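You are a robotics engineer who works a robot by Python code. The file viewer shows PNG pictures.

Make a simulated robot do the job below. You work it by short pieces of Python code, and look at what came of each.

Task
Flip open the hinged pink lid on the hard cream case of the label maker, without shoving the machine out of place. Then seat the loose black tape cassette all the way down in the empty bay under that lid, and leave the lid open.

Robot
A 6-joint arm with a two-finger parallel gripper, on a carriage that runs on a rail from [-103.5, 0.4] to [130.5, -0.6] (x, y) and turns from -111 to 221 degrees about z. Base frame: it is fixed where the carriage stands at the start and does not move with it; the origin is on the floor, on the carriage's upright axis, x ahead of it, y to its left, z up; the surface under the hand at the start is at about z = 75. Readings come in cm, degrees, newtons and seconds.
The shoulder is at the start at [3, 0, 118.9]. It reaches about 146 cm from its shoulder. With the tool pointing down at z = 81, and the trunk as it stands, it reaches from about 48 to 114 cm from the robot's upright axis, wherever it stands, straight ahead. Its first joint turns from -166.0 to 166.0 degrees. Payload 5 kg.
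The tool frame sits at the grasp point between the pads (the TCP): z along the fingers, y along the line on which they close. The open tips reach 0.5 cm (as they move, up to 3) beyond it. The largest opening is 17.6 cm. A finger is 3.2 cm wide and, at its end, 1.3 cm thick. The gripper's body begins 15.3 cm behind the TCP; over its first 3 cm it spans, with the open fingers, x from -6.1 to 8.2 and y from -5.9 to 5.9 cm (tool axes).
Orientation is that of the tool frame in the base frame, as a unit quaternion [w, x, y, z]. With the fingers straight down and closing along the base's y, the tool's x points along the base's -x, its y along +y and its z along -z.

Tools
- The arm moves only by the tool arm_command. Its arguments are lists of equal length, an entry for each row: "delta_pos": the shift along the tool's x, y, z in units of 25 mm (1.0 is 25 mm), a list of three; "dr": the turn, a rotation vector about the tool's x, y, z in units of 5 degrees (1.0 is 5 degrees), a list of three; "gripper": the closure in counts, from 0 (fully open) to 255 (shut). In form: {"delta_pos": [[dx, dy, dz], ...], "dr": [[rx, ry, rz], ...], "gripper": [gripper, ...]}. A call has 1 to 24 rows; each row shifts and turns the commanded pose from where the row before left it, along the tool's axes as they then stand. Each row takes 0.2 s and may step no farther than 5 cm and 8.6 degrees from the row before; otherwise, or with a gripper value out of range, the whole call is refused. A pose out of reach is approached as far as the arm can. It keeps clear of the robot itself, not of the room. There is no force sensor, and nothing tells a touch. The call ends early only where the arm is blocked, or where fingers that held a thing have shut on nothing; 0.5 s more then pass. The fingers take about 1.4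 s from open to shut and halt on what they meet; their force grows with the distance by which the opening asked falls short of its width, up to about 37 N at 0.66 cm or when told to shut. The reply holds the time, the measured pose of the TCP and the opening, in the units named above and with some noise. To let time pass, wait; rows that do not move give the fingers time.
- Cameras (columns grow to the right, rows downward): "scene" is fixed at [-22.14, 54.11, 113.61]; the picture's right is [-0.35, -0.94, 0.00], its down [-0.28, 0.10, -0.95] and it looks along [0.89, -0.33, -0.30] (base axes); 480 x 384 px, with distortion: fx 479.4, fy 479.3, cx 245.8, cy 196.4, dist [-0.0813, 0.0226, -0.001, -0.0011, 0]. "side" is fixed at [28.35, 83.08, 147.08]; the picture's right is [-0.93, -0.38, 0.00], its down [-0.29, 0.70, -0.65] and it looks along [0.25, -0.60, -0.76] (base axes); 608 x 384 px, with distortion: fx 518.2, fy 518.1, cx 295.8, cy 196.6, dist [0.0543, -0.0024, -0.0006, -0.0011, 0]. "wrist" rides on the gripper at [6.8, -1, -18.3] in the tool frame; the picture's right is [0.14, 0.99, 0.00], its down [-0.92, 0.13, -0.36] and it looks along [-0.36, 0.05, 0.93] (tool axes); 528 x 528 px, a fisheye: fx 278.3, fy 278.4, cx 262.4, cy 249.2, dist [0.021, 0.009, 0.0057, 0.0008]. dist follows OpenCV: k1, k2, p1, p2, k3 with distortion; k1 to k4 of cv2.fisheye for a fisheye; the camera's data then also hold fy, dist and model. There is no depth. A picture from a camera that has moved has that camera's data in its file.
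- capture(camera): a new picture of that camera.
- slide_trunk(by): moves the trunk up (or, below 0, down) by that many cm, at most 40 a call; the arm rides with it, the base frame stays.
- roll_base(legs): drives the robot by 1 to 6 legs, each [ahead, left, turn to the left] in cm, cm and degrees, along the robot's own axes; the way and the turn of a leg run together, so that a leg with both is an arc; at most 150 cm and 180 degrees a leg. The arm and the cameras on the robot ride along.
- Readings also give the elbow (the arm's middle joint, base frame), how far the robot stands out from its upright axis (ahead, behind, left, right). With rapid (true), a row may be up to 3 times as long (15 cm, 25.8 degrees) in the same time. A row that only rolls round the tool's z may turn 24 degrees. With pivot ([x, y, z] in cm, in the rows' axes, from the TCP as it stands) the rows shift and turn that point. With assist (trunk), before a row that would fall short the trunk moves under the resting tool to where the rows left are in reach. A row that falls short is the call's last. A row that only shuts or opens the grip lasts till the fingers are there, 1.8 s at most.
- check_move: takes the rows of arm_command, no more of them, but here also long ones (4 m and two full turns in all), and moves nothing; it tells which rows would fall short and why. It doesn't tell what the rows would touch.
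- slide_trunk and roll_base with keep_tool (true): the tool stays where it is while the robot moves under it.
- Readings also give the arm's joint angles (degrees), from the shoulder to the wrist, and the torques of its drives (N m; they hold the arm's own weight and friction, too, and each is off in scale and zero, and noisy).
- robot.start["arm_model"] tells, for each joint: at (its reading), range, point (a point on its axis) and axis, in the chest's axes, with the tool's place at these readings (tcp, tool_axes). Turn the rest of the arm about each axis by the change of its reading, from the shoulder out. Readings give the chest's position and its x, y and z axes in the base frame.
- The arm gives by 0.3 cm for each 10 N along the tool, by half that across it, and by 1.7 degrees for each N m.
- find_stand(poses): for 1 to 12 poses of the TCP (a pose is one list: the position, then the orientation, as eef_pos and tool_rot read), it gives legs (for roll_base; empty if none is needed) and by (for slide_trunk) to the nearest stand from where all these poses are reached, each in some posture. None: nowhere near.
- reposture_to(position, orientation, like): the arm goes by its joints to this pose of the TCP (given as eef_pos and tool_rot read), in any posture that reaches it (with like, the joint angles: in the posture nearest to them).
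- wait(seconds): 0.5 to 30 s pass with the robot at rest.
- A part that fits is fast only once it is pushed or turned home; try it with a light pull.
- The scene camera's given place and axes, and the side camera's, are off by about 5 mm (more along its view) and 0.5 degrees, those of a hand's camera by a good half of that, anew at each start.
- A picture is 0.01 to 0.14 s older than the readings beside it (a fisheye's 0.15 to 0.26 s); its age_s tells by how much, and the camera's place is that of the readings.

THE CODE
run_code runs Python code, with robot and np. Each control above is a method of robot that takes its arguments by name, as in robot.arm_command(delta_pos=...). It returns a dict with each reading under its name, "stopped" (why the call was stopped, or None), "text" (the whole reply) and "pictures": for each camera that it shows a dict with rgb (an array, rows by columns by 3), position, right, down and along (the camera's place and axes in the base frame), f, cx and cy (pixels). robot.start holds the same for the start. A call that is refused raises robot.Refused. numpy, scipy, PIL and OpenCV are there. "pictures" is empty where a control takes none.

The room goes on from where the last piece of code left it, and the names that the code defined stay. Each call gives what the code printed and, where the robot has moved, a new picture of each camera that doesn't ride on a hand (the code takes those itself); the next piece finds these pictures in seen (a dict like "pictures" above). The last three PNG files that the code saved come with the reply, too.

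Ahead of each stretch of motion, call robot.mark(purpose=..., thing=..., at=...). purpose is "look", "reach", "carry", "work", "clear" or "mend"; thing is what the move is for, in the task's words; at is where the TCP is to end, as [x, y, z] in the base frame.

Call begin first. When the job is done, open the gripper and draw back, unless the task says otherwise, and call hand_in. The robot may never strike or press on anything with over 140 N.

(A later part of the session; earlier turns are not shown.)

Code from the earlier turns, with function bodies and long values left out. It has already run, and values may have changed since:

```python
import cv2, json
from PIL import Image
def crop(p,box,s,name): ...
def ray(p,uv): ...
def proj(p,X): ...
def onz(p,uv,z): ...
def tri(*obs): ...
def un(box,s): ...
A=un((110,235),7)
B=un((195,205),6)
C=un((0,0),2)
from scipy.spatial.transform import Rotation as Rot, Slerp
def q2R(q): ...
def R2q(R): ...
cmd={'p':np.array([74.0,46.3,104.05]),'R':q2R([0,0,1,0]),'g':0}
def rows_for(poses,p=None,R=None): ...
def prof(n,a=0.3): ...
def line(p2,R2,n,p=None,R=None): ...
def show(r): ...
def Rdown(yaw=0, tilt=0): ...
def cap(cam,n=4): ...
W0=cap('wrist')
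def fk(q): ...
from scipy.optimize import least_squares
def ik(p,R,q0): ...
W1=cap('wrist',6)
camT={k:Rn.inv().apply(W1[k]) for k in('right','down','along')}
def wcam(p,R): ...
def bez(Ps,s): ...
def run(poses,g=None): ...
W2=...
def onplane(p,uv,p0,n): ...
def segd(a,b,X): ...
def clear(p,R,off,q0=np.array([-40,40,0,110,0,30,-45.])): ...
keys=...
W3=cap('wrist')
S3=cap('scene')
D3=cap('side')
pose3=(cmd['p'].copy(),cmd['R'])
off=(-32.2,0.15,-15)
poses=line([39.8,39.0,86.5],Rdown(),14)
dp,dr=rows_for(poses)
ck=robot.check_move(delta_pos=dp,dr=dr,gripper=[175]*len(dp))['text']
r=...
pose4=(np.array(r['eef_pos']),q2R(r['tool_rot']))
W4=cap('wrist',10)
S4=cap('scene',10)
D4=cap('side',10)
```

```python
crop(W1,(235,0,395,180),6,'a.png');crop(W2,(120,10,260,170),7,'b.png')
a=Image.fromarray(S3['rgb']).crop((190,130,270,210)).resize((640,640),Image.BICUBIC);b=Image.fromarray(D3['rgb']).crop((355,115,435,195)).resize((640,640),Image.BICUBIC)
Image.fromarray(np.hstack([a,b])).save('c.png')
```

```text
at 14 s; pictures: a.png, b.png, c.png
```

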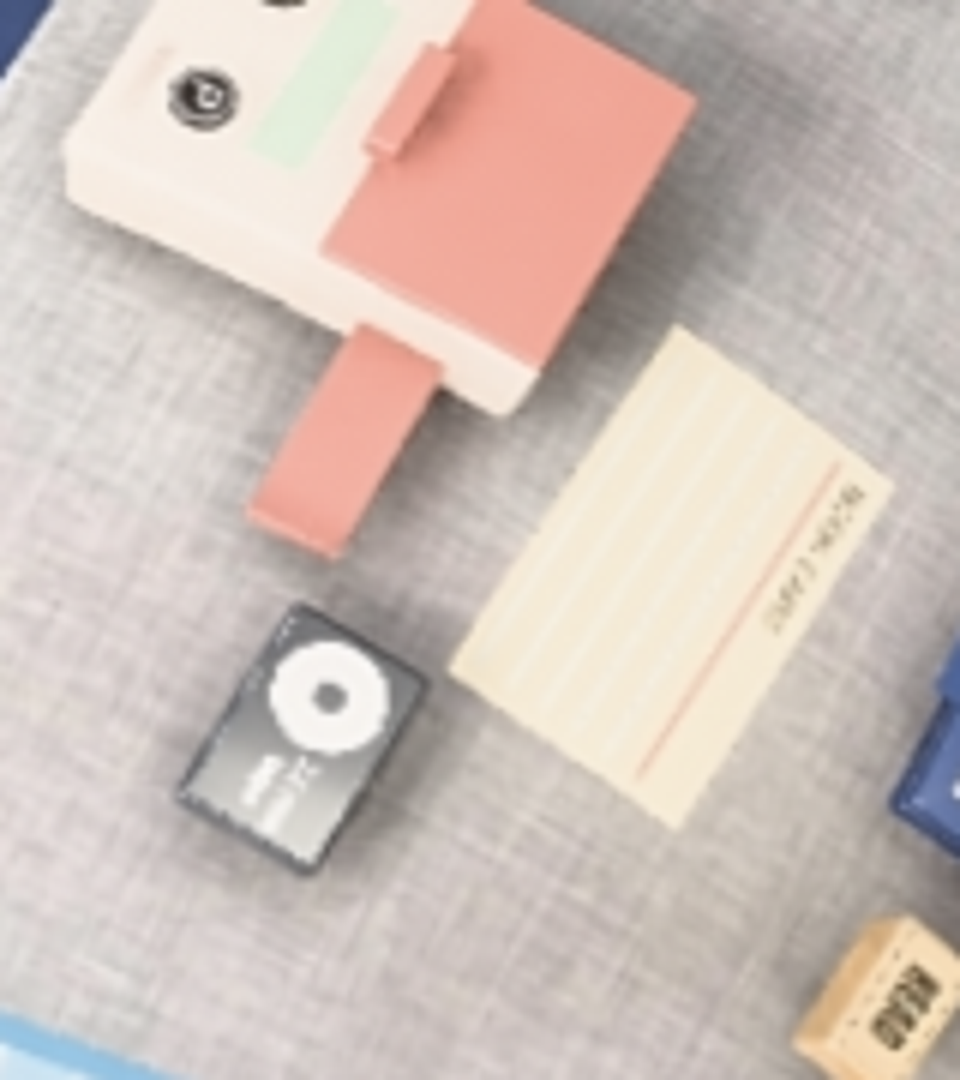

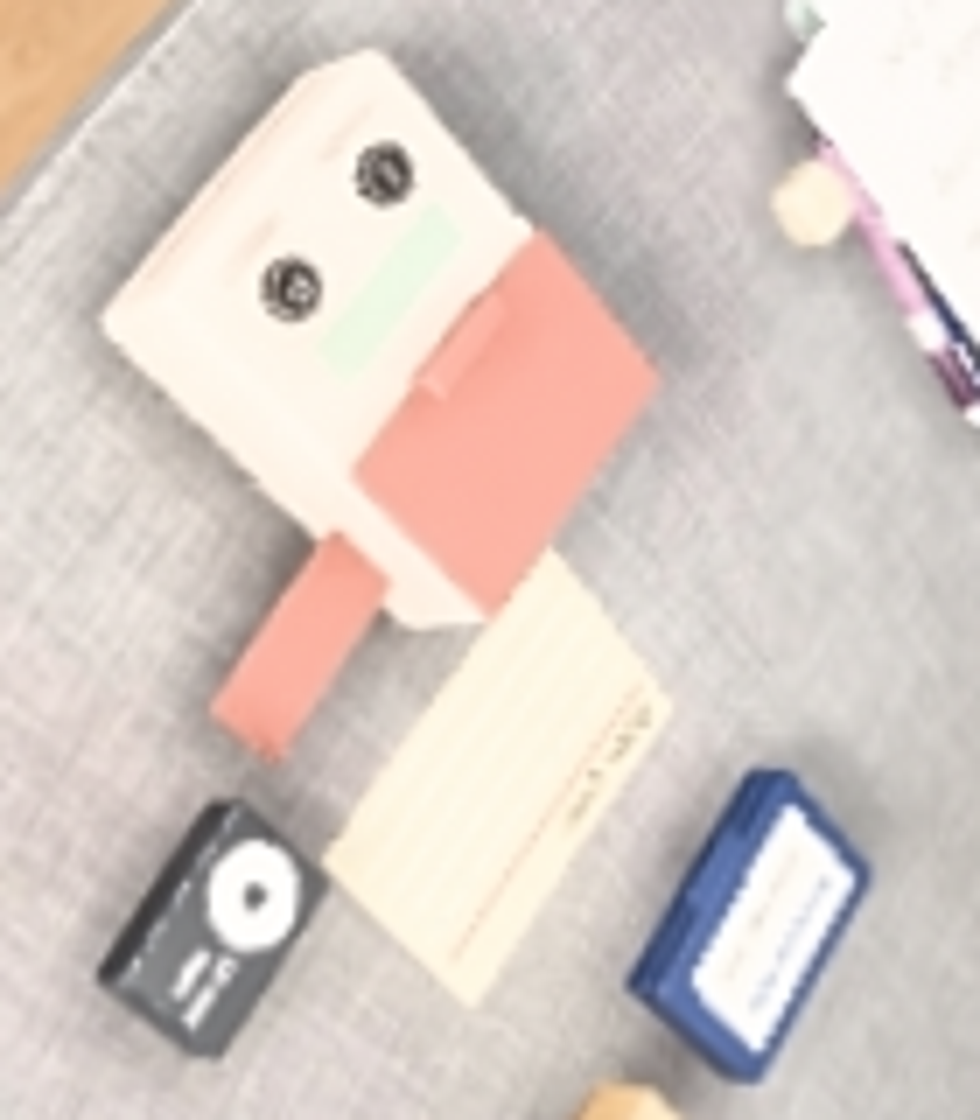

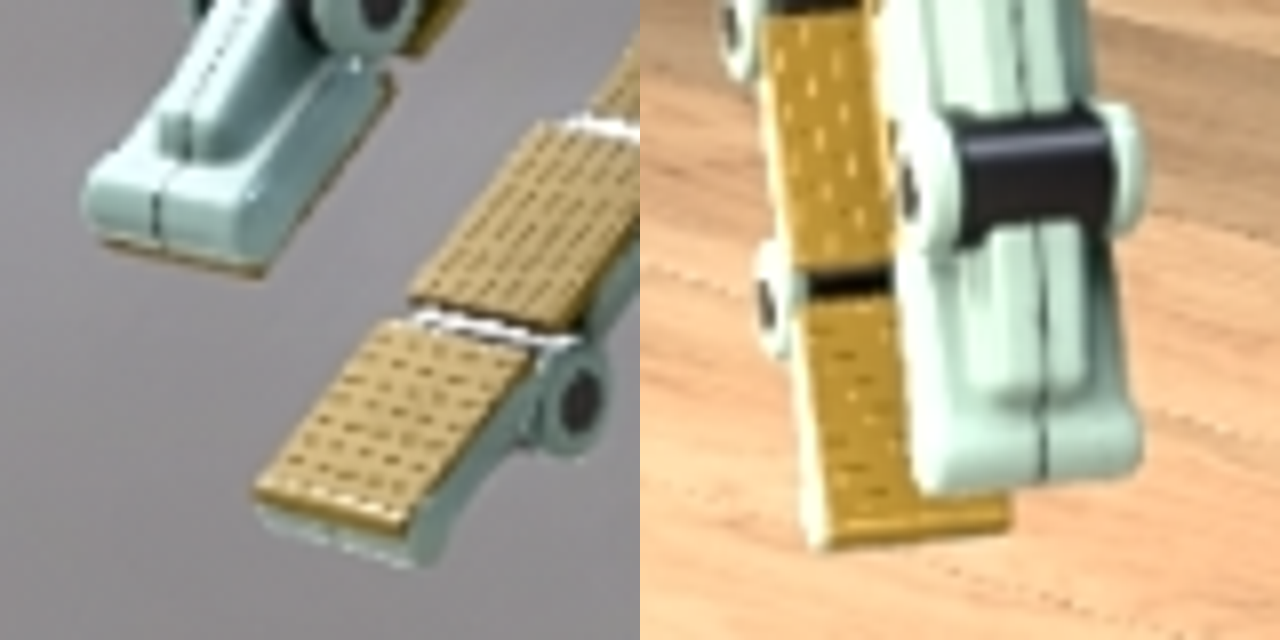

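```python
a4=un((205,195),10);b4=un((170,140),5.5);d4=un((280,205),9);s4=un((130,215),8);s3=un((190,130),8);d3=un((355,115),8)
w1=un((235,0),6);w2_=un((120,10),7);w3=un((55,170),7);w0_=un((180,0),7);st=un((175,265),22)
obs={
'lid_f-':[('S',A(641,487)),('D',d4(768,572)),('W2',w2_(543,232)),('W3',w3(672,272)),('W4',a4(1093,245))],
'lid_f+':[('S',A(528,281)),('D',d4(243,395)),('W1',w1(322,246)),('W2',w2_(357,470)),('W3',w3(458,752)),('W4',a4(95,110))],
'lid_h-':[('S',A(338,543)),('D',d4(648,862)),('W1',w1(699,99)),('W2',w2_(663,380))],
'lid_h+':[('S',A(256,319)),('D',d4(108,674)),('W1',w1(541,366)),('W2',w2_(493,617))],
'tab_h-':[('S',st(400,550)),('D',d4(582,508)),('W4',a4(768,268)),('W1',w1(456,55)),('W3',w3(638,452))],
'tab_h+':[('S',st(275,315)),('D',d4(397,443)),('W4',a4(412,228)),('W1',w1(396,152)),('W3',w3(556,622))],
'tab_f-':[('S',st(525,528)),('D',d4(600,470)),('W4',a4(785,185)),('W1',w1(428,42)),('W3',w3(603,440))],
'tab_f+':[('D',d4(418,406)),('W4',a4(422,135)),('W1',w1(365,138)),('W3',w3(522,608))],
'btn-':[('S',A(821,400)),('D',B(976,219)),('W2',w2_(386,176)),('W3',w3(412,311)),('W4',b4(690,157))],
'btn+':[('S',A(759,309)),('D',d4(467,255)),('W1',w1(204,98)),('W2',w2_(293,290)),('W3',w3(306,552)),('W4',b4(428,120))],
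'hub':[('S',A(213,228)),('D',B(245,356)),('W0',w0_(613,472)),('W1',w1(329,697)),('W2',w2_(254,896)),('W4',C(260.5,482.5))],
'card1':[('S',A(137,356)),('D',B(301,496)),('W0',w0_(732,403)),('W1',w1(447,668)),('W2',w2_(323,860))],
'card2':[('S',A(175,636)),('D',B(735,692)),('W1',w1(678,323)),('W4',b4(487,757))],
'card3':[('W1',w1(896,484)),('W2',w2_(675,706)),('W4',b4(430,1034)),('D',C(592,727))],
'card4':[('W1',w1(676,830)),('W2',w2_(472,1009)),('D',B(146,733)),('W0',C(659,138))],
'cloth1':[('S',A(603,42)),('D',C(420,384)),('W0',C(359,266)),('W2',C(128,324)),('W4',C(108,249))],
'cloth2':[('D',C(323,561)),('W0',C(596,269)),('W2',C(301,394)),('W4',C(149,545))],
}
views={'S':S4,'D':D4,'W0':W0,'W1':W1,'W2':W2,'W3':W3,'W4':W4}
def toolpose(Wv):
    M=np.array([Wv[k] for k in('right','down','along')]).T@np.array([camT[k] for k in('right','down','along')])
    R=Rot.from_matrix(M);return Wv['position']-R.apply(camT['position']),R
fobs=[('W4',4,1,-1,a4(260,150)),('W4',4,-1,-1,a4(222,525)),('W4',4,1,1,a4(975,250)),('W4',4,-1,1,a4(910,615)),
('D',4,-1,-1,d4(303,368)),('D',4,1,-1,d4(368,232)),('D',4,-1,1,d4(638,482)),('S',4,-1,-1,s4(344,327)),
('S',3,-1,-1,s3(252,488)),('S',3,1,-1,s3(404,524)),('S',3,-1,1,s3(103,248)),('S',3,1,1,s3(263,279)),('D',3,-1,-1,d3(192,536)),('D',3,1,-1,d3(372,518))]
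tp={3:pose3,4:pose4}
def adj(v,d):
    M=np.array([v[k] for k in('right','down','along')]).T;c=dict(v)
    c['position']=v['position']+M@d[:3];M=M@Rot.from_rotvec(np.radians(d[3:])).as_matrix()
    c['right'],c['down'],c['along']=M.T;return c
names=list(obs);wn=['W0','W1','W2','W3','W4']
def cams(x):
    cs={'S':adj(views['S'],x[:6]),'D':adj(views['D'],x[6:12])}
    for i,k in enumerate(wn):
        cs[k]=adj(views[k],x[12:18]+x[18+6*i:24+6*i])
        if i<3: cs[k]['position']=cs[k]['position']+[x[48],x[49],0]
    return cs
def res(x,verb=False):
    cs=cams(x);out=[]
    for i,k in enumerate(names):
        X=x[53+3*i:56+3*i];e=[proj(cs[v],X)[0]-uv for v,uv in obs[k]];out+=[np.ravel(e)/.4]
        if verb: print(k,X.round(2),np.linalg.norm(e,axis=1).round(1))
    for v,n,sx,sy,uv in fobs:
        X=tp[n][0]+tp[n][1].apply([sx*x[50],sy*x[51]/2,x[52]]);e=proj(cs[v],X)[0]-uv;out.append(e/.5)
        if verb: print(v,n,e.round(1))
    out+=[x[:12]/np.tile([.5,.5,.8,.5,.5,.5],2),x[12:18]/.3,x[18:48]/np.tile([.06,.06,.06,.1,.1,.1],5),x[48:50]/.3]
    return np.concatenate(out)
x0=np.r_[np.zeros(50),1.45,5.64,3,np.concatenate([tri(*[(views[v],uv) for v,uv in obs[k]])[0] for k in names])]
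sol=least_squares(res,x0,loss='soft_l1');xb=sol.x;res(xb,True)
print(xb[:18].reshape(3,6).round(2),xb[18:48].reshape(5,6).round(2),xb[48:53].round(2))
CS=cams(xb)
```

```text
lid_f- [34.92 38.39 79.27] [0.6 0.5 0.5 0.1 0.6]
lid_f+ [44.52 38.36 79.28] [0.3 0.4 0.3 0.9 0.1 0.6]
lid_h- [34.94 44.56 79.3 ] [0.4 0.4 0.2 0.6]
lid_h+ [44.55 44.52 79.3 ] [0.5 0.6 0.1 0.4]
tab_h- [38.09 38.83 80.05] [0.  0.4 0.2 0.4 0.2]
tab_h+ [41.46 38.83 80.07] [0.4 0.3 0.7 0.2 0.9]
tab_f- [38.08 38.   80.06] [0.2 0.2 0.1 0.2 0.5]
tab_f+ [41.45 37.97 79.97] [0.2 0.5 0.2 0.3]
btn- [37.52 33.84 79.08] [0.2 0.2 0.1 0.4 0.2]
btn+ [41.93 33.84 79.06] [0.2 0.1 0.  0.2 0.4 0.2]
hub [54.48 44.05 76.96] [0.1 0.2 0.2 0.1 0.2 0.2]
card1 [51.79 46.44 75.18] [0.1 0.1 0.1 0.1 0. ]
card2 [39.18 47.35 75.19] [0.  0.1 0.3 0.3]
card3 [39.61 54.91 75.31] [0.6 0.1 0.2 0.4]
card4 [52.39 54.03 75.2 ] [0.2 0.2 0.1 0.3]
cloth1 [66.62 30.91 75.34] [0.2 0.3 0.3 0.8 0.1]
cloth2 [64.55 50.53 75.45] [0.3 0.1 0.6 0.3]
W4 4 [-0.2  0. ]
W4 4 [-0.2  0.2]
W4 4 [ 0.4 -0.3]
W4 4 [-0.1  0. ]
D 4 [0.7 0.4]
D 4 [ 0.9 -0.2]
D 4 [-0.1 -0.2]
S 4 [ 0.4 -0.2]
S 3 [ 0.1 -0.2]
S 3 [-0.6  0.1]
S 3 [ 0.9 -0.2]
S 3 [-0.3  0.1]
D 3 [-0.4  0.2]
D 3 [-0.1  0.4]
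[[ 0.59 -0.05  0.02 -0.11  0.18 -0.26]
 [ 0.11  0.16 -0.12  0.06  0.02 -0.32]
 [-0.04  0.02 -0.21 -0.17 -0.18 -0.23]] [[ 0.    0.    0.02 -0.03 -0.    0.01]
 [ 0.   -0.    0.   -0.    0.03 -0.05]
 [-0.04 -0.01  0.01  0.01 -0.07 -0.04]
 [ 0.04  0.03  0.01 -0.03  0.08 -0.05]
 [-0.   -0.01 -0.09  0.03 -0.06  0.36]] [ 0.11 -0.09  1.58  5.7   2.63]
at 14 s; pictures: none, as the robot has not moved
```

```python
Sc,Dc=CS['S'],CS['D']
for nm,uv in [('rim end',A(677,508)),('rim rear',A(345,560)),('lid bottom',A(641,498)),('case',A(800,478)),('case',A(950,452)),('bottom',A(353,712))]:
    print(nm,onplane(Sc,uv,[34.88,0,0],np.array([1.,0,0])).round(2))
for uv in [st(400,550),st(525,528),st(527,622),st(405,645)]: print('tab',onplane(Sc,uv,[38.08,0,0],np.array([1.,0,0])).round(2))
EXT=2.7
Pt=np.array([39.77,38.41,79.72]);H=np.array([39.77,44.5,79.15])
def grasp(phi,d=0.7,cl=0.15):
    R=Rdown(0,-phi);dep=R.apply([0,0,1])@(np.array([39.77,38.38,79.29])-Pt)-cl
    return Pt-R.apply([1.6-d,0,EXT-dep]),R
def arc(g,a):
    Q=Rot.from_euler('x',-a,degrees=True);return H+Q.apply(g[0]-H),Q*g[1]
for phi in(30,35):
    g=grasp(phi);print(phi,g[0].round(2),'corner',(g[0]+g[1].apply([1.6,0,EXT])).round(2))
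    q=np.array(r['joint angles'])
    for a in(0,20,40,60,80,90,95,100,105):
        p,R=arc(g,a);c,q=clear(p,R,off,q);print(a,p.round(1),round(c,1),q.round(0))
    dp,dr=rows_for([arc(g,a) for a in(0,30,60,90,95,100,105)]);print(robot.check_move(delta_pos=dp,dr=dr,gripper=[175]*7)['text'])
```

```text
rim end [34.88 37.75 78.71]
rim rear [34.88 44.44 78.89]
lid bottom [34.88 38.49 79.09]
case [34.88 35.16 78.89]
case [34.88 31.91 78.85]
bottom [34.88 44.47 75.44]
tab [38.08 38.83 80.06]
tab [38.08 37.98 80.06]
tab [38.08 37.99 79.37]
tab [38.08 38.82 79.35]
30 [39.77 37.94 82.33] corner [39.77 37.91 79.19]
0 [39.8 37.9 82.3] 27.8 [ -17.   41.   -0.  111.   59.   34. -125.]
20 [39.8 39.4 84.4] 19.7 [-26.  39.  -0. 103.  16.  34. -77.]
40 [39.8 41.5 85.8] 15.6 [-34.  43.   0.  93. -11.  51. -48.]
60 [39.8 44.  86.4] 18.5 [-41.  50.   0.  80. -23.  72. -37.]
80 [39.8 46.5 86.2] 24.4 [-46.  61.   0.  65. -32.  94. -34.]
90 [39.8 47.7 85.7] 28.8 [-48.  67.  -0.  57. -37. 104. -35.]
95 [39.8 48.2 85.4] 31.5 [-49.  70.  -0.  53. -39. 109. -36.]
100 [39.8 48.8 85.1] 34.3 [-49.  73.   0.  49. -42. 114. -37.]
105 [39.8 49.3 84.7] 37.2 [-50.  77.  -0.  45. -46. 119. -39.]
would fall short: row 7 (row 7: joint 5 at its end (1 is at the shoulder); short by 0.5 cm and 4.0 degrees; no clear posture reaches the last pose from here; it does with the tool turned by [0.0, -4.0, 14.0] degrees about the base axes; with assist the robot looks for a place from which the rows are in reach)
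35 [39.77 37.7  82.3 ] corner [39.77 37.94 79.17]
0 [39.8 37.7 82.3] 29.7 [ -15.   41.   -0.  112.   67.   37. -134.]
20 [39.8 39.2 84.4] 21.4 [-24.  39.  -0. 105.  26.  33. -88.]
40 [39.8 41.3 85.9] 15.6 [-33.  41.   0.  95.  -6.  47. -53.]
60 [39.8 43.8 86.6] 17.4 [-40.  48.   0.  83. -21.  67. -39.]
80 [39.8 46.4 86.4] 22.8 [-45.  58.   0.  68. -30.  89. -34.]
90 [39.8 47.6 85.9] 26.7 [-47.  64.   0.  60. -34. 100. -34.]
95 [39.8 48.2 85.6] 29.1 [-48.  67.   0.  56. -37. 105. -35.]
100 [39.8 48.8 85.3] 31.8 [-49.  71.   0.  52. -39. 110. -36.]
105 [39.8 49.3 84.9] 34.7 [-49.  74.   0.  48. -42. 115. -38.]
every row is in reach
at 14 s; pictures: scene, side
```

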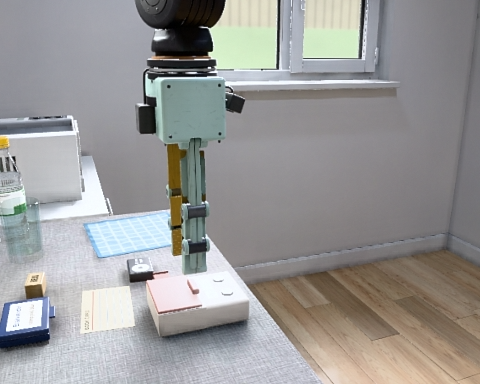

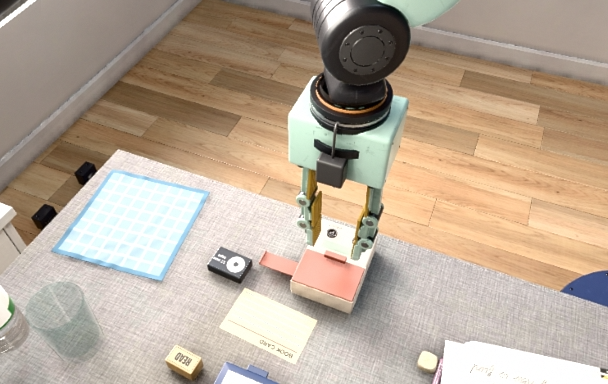

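```python
g=grasp(30,0.8,0.15)
robot.mark(purpose='reach',thing='tab of the pink lid',at=g[0].round(2).tolist())
r=run(line(g[0],g[1],9),[180,186,192]+[192]*6)
def caps(n=5):
    return adj(cap('wrist',n),xb[12:18]),adj(cap('scene',n),xb[:6]),adj(cap('side',n),xb[6:12])
def cropm(p,box,s,name,X=None):
    im=Image.fromarray(p['rgb']).crop(box);im=np.array(im.resize((int(im.width*s),int(im.height*s)),Image.BICUBIC))
    if X is not None:
        for u,v in proj(p,X): cv2.circle(im,(int((u-box[0]+.5)*s-.5),int((v-box[1]+.5)*s-.5)),3,(0,0,255),-1)
    Image.fromarray(im).save(name)
def tips(r,e=2.63):
    w=r['gripper_width']/2;return np.array(r['eef_pos'])+q2R(r['tool_rot']).apply([[a*1.58,b*w,e] for a in(1,-1) for b in(1,-1)])
W5,S5,D5=caps()
tabX=np.array([[x,y,z] for x in(38.08,41.45) for y in(37.99,38.83) for z in(80.06,)])
X=np.r_[tips(r),tabX]
cropm(W5,(205,185,325,285),9,'a.png',X);cropm(S5,(160,245,240,320),13,'b.png',X);cropm(D5,(300,220,380,290),13,'c.png',X)
```

```text
{'stopped': None, 'clock': 15.9, 'eef_pos': [39.87, 37.87, 82.29], 'tool_rot': [-0.184, 0.684, -0.682, -0.182], 'gripper_width': 4.31, 'joint angles': [-17.1, 40.6, 0.0, 110.7, 59.0, 33.8, -125.0], 'joint torques': [-2.66, -64.62, 1.48, -14.8, 0.8, 1.04, -1.07]}
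cmd [39.77 37.86 82.28] err [0.1  0.01 0.01] rot err [-0.   -0.2   0.11]
at 16 s; pictures: scene, side, a.png, b.png, c.png
```

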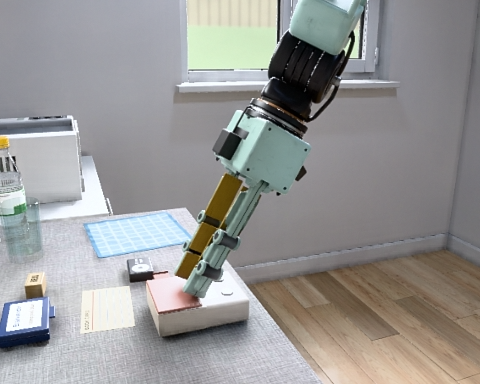

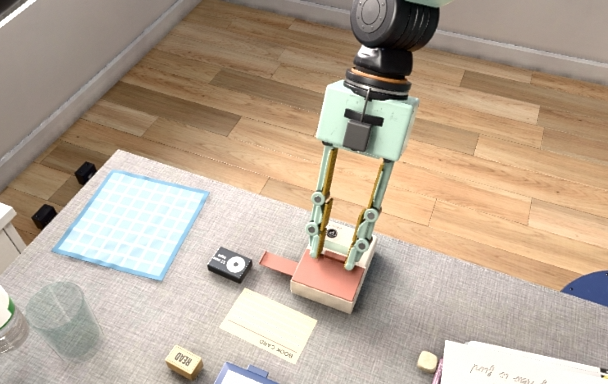

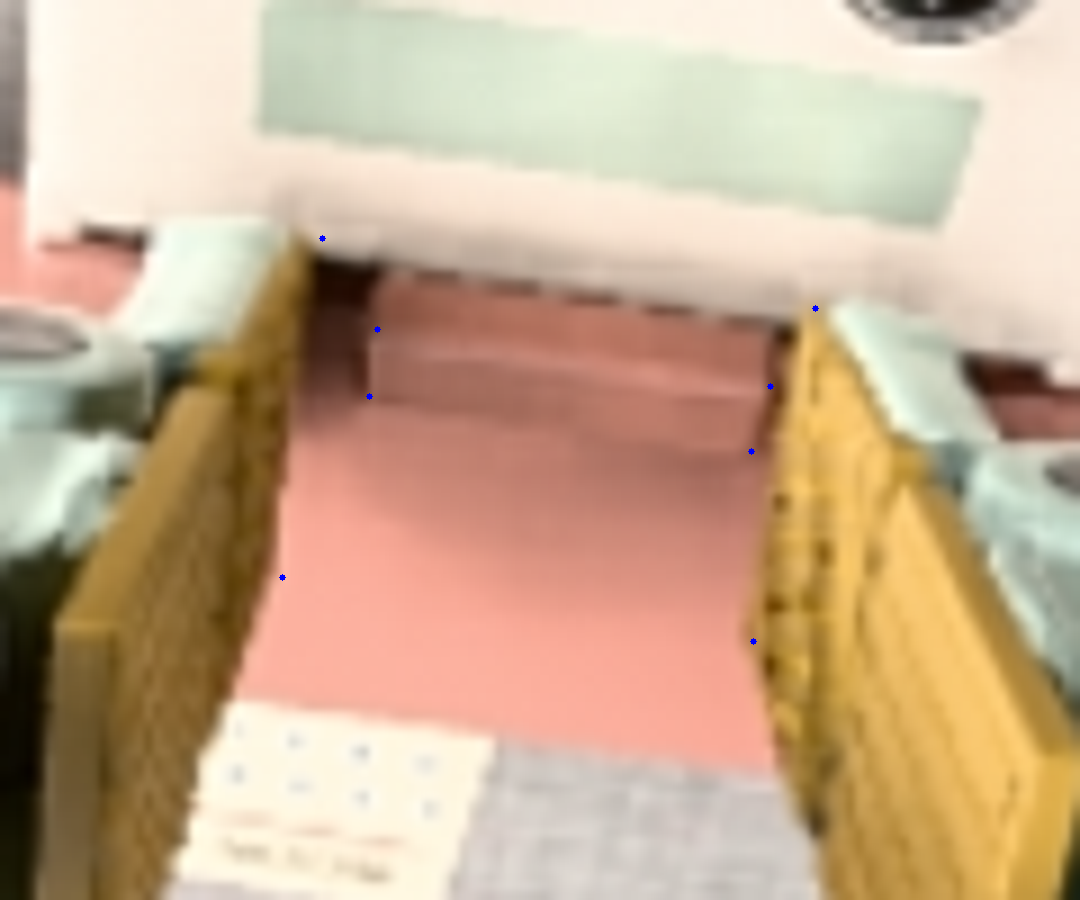

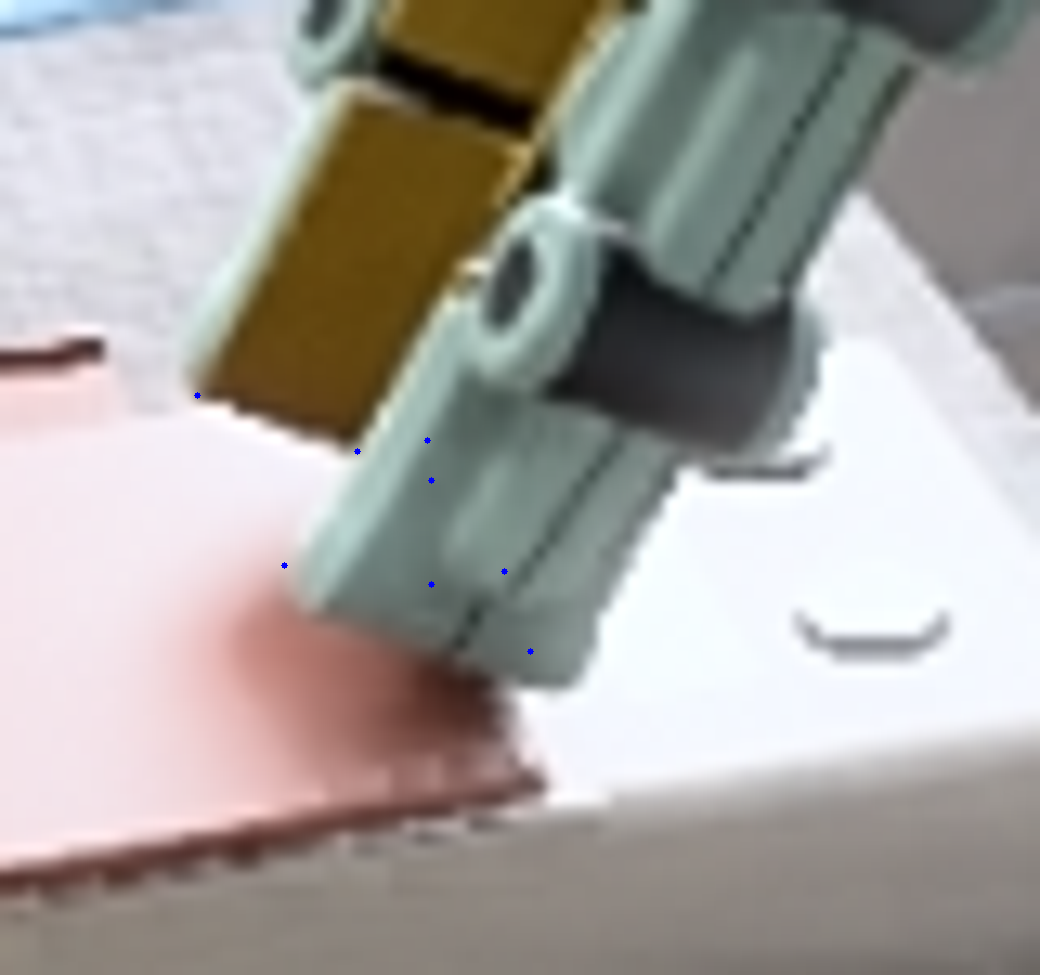

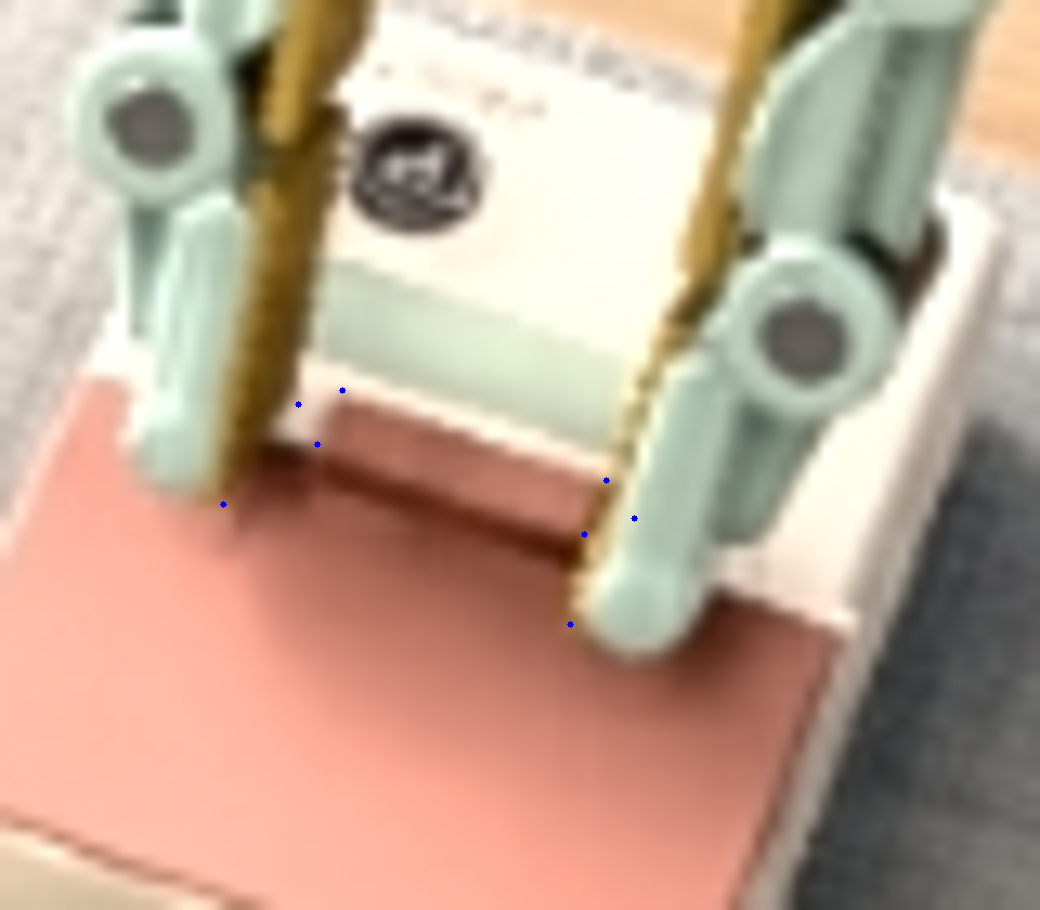

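```python
g=(g[0]+[-0.13,0,0],g[1])
r=run([g,g,g],[200,212,212])
W5,S5,D5=caps(3)
cropm(W5,(205,185,325,285),9,'a.png',np.r_[tips(r),tabX])
```

```text
{'stopped': None, 'clock': 17.1, 'eef_pos': [39.63, 37.87, 82.3], 'tool_rot': [-0.184, 0.683, -0.683, -0.182], 'gripper_width': 3.61, 'joint angles': [-17.2, 40.5, 0.0, 111.0, 59.5, 33.6, -125.2], 'joint torques': [-2.16, -64.7, 0.75, -17.06, 0.97, 1.06, -0.94]}
cmd [39.64 37.86 82.28] err [-0.01  0.01  0.02] rot err [-0.   -0.16 -0.04]
at 17 s; pictures: scene, side, a.png
```

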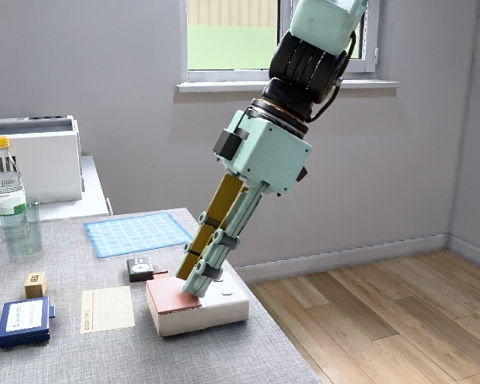

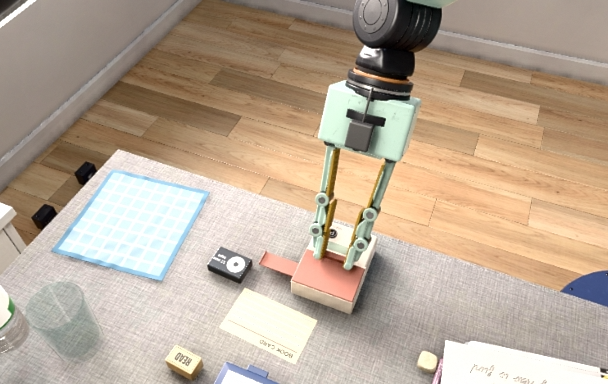

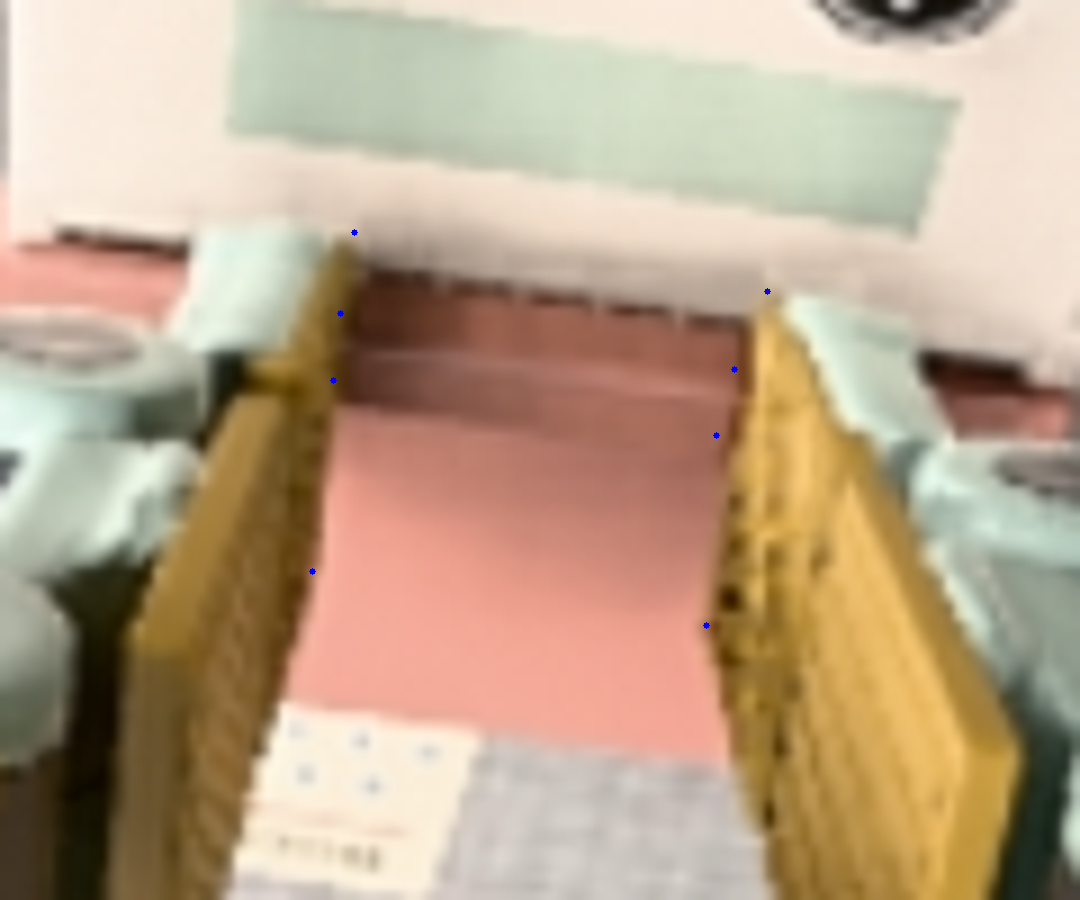

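```python
robot.mark(purpose='work',thing='hinged pink lid',at=arc(g,98)[0].round(2).tolist())
r=run([arc(g,40*s) for s in prof(12,0.35)])
W6,S6,D6=caps(4)
lidX=np.array([[x,y,79.29] for x in(34.93,44.53) for y in(38.38,44.54)])
def rotl(X,a): return H+Rot.from_euler('x',-a,degrees=True).apply(X-H)
btn=np.array([[37.52,33.84,79.07],[41.93,33.84,79.07],[34.88,44.47,75.44]])
X=np.r_[rotl(lidX,40),rotl(tabX,40),btn]
cropm(W6,(175,130,355,310),6,'a.png',X);cropm(S6,(135,235,260,345),8,'b.png',X);cropm(D6,(280,210,390,320),9,'c.png',X)
```

```text
{'stopped': None, 'clock': 19.9, 'eef_pos': [39.67, 41.53, 85.81], 'tool_rot': [-0.066, -0.704, 0.705, -0.06], 'gripper_width': 3.61, 'joint angles': [-34.5, 42.8, 0.0, 92.1, -10.5, 51.8, -48.6], 'joint torques': [-1.6, -73.04, 0.66, -20.33, 0.17, 0.82, -0.8]}
cmd [39.64 41.42 85.82] err [ 0.03  0.11 -0.01] rot err [-0.22  0.48 -0.12]
at 20 s; pictures: scene, side, a.png, b.png, c.png
```

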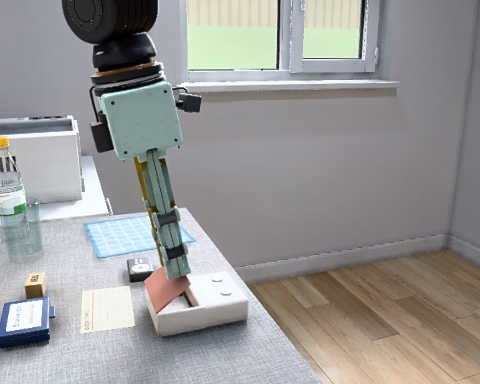

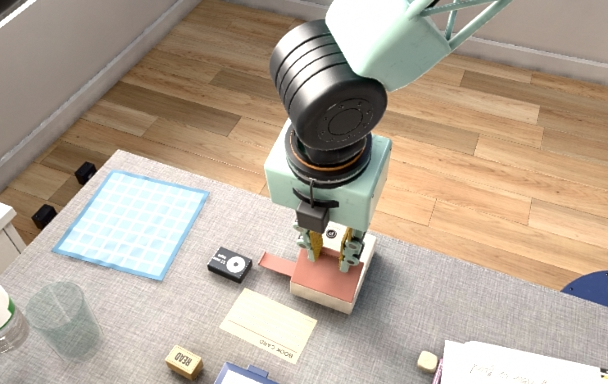

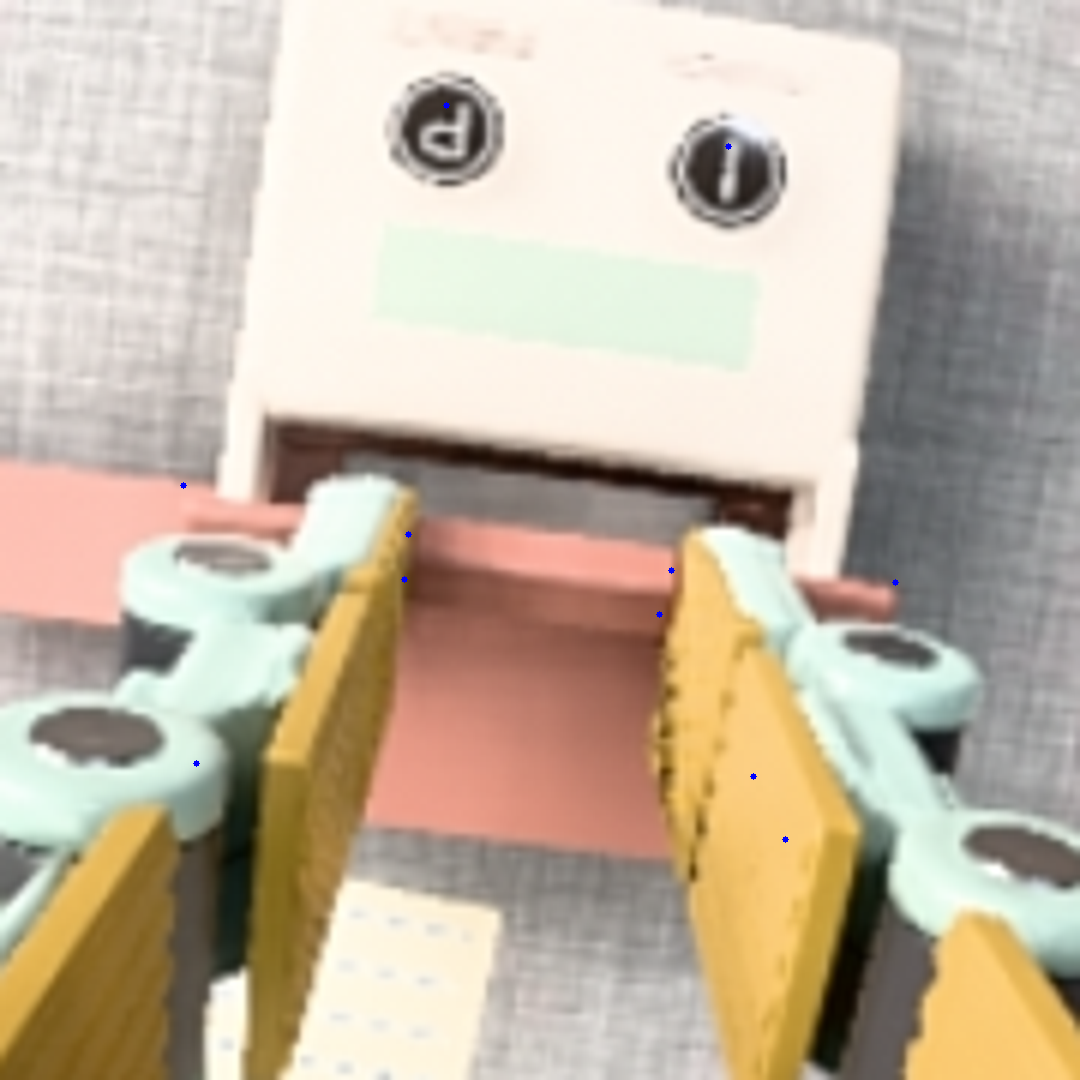

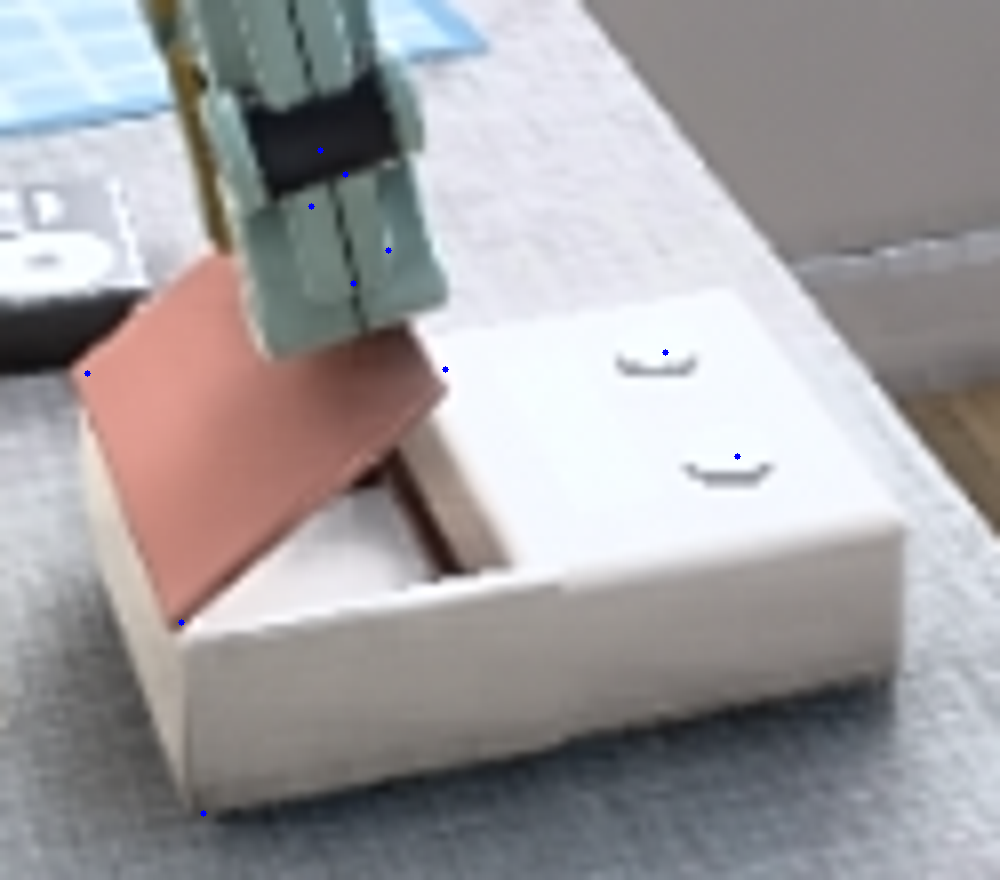

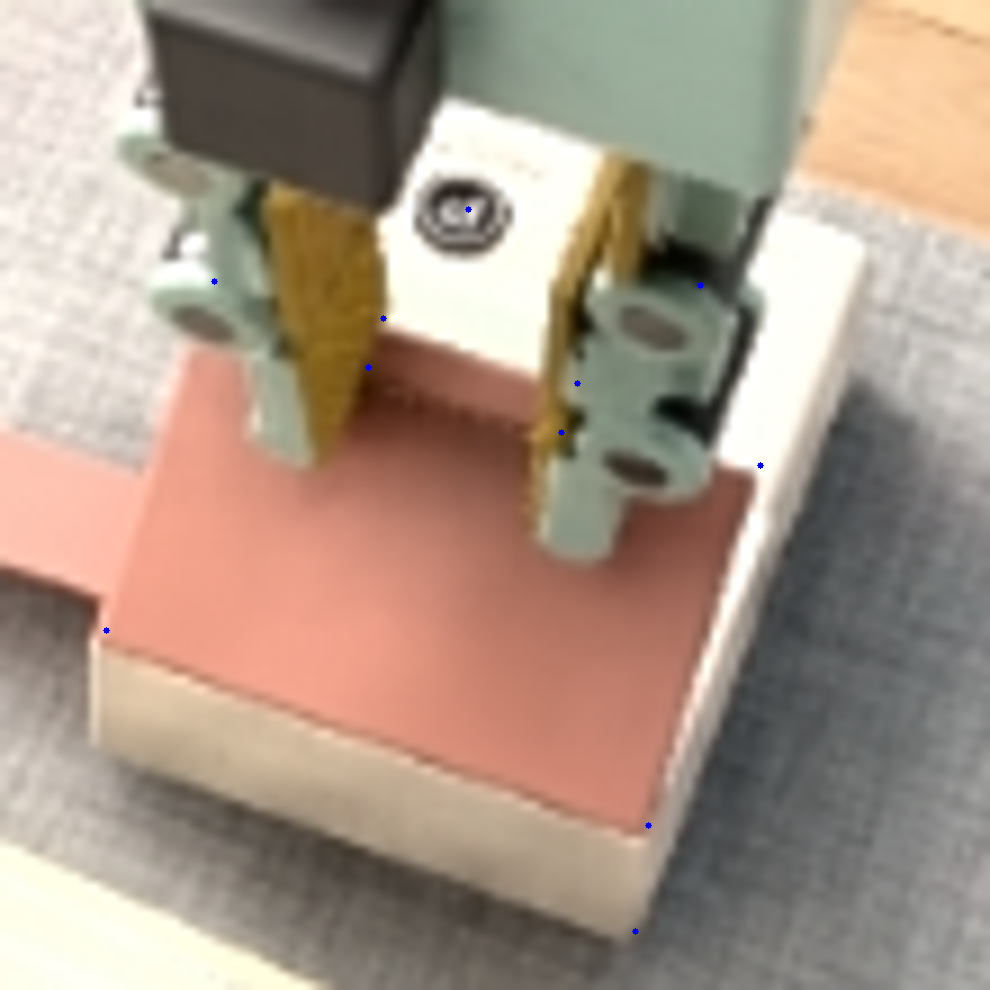

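```python
r=run([(arc(g,40+59*s)[0]+np.array([0,-0.03,-0.03])*s,arc(g,40+59*s)[1]) for s in prof(16,0.3)])
W7,S7,D7=caps(4)
X=np.r_[rotl(lidX,99),rotl(tabX,99),btn]
cropm(W7,(145,130,385,370),4.5,'a.png',X);cropm(S7,(120,220,260,345),8,'b.png',X);cropm(D7,(270,210,390,330),9,'c.png',X)
```

```text
{'stopped': None, 'clock': 23.4, 'eef_pos': [39.6, 48.82, 85.28], 'tool_rot': [-0.401, -0.582, 0.583, -0.4], 'gripper_width': 3.61, 'joint angles': [-49.3, 72.8, 0.0, 49.8, -41.8, 113.8, -36.9], 'joint torques': [-0.49, -88.38, 1.53, -17.01, -1.44, 1.9, -1.14]}
cmd [39.64 48.6  85.19] err [-0.04  0.22  0.09] rot err [-0.02  0.02 -0.11]
at 23 s; pictures: scene, side, a.png, b.png, c.png
```

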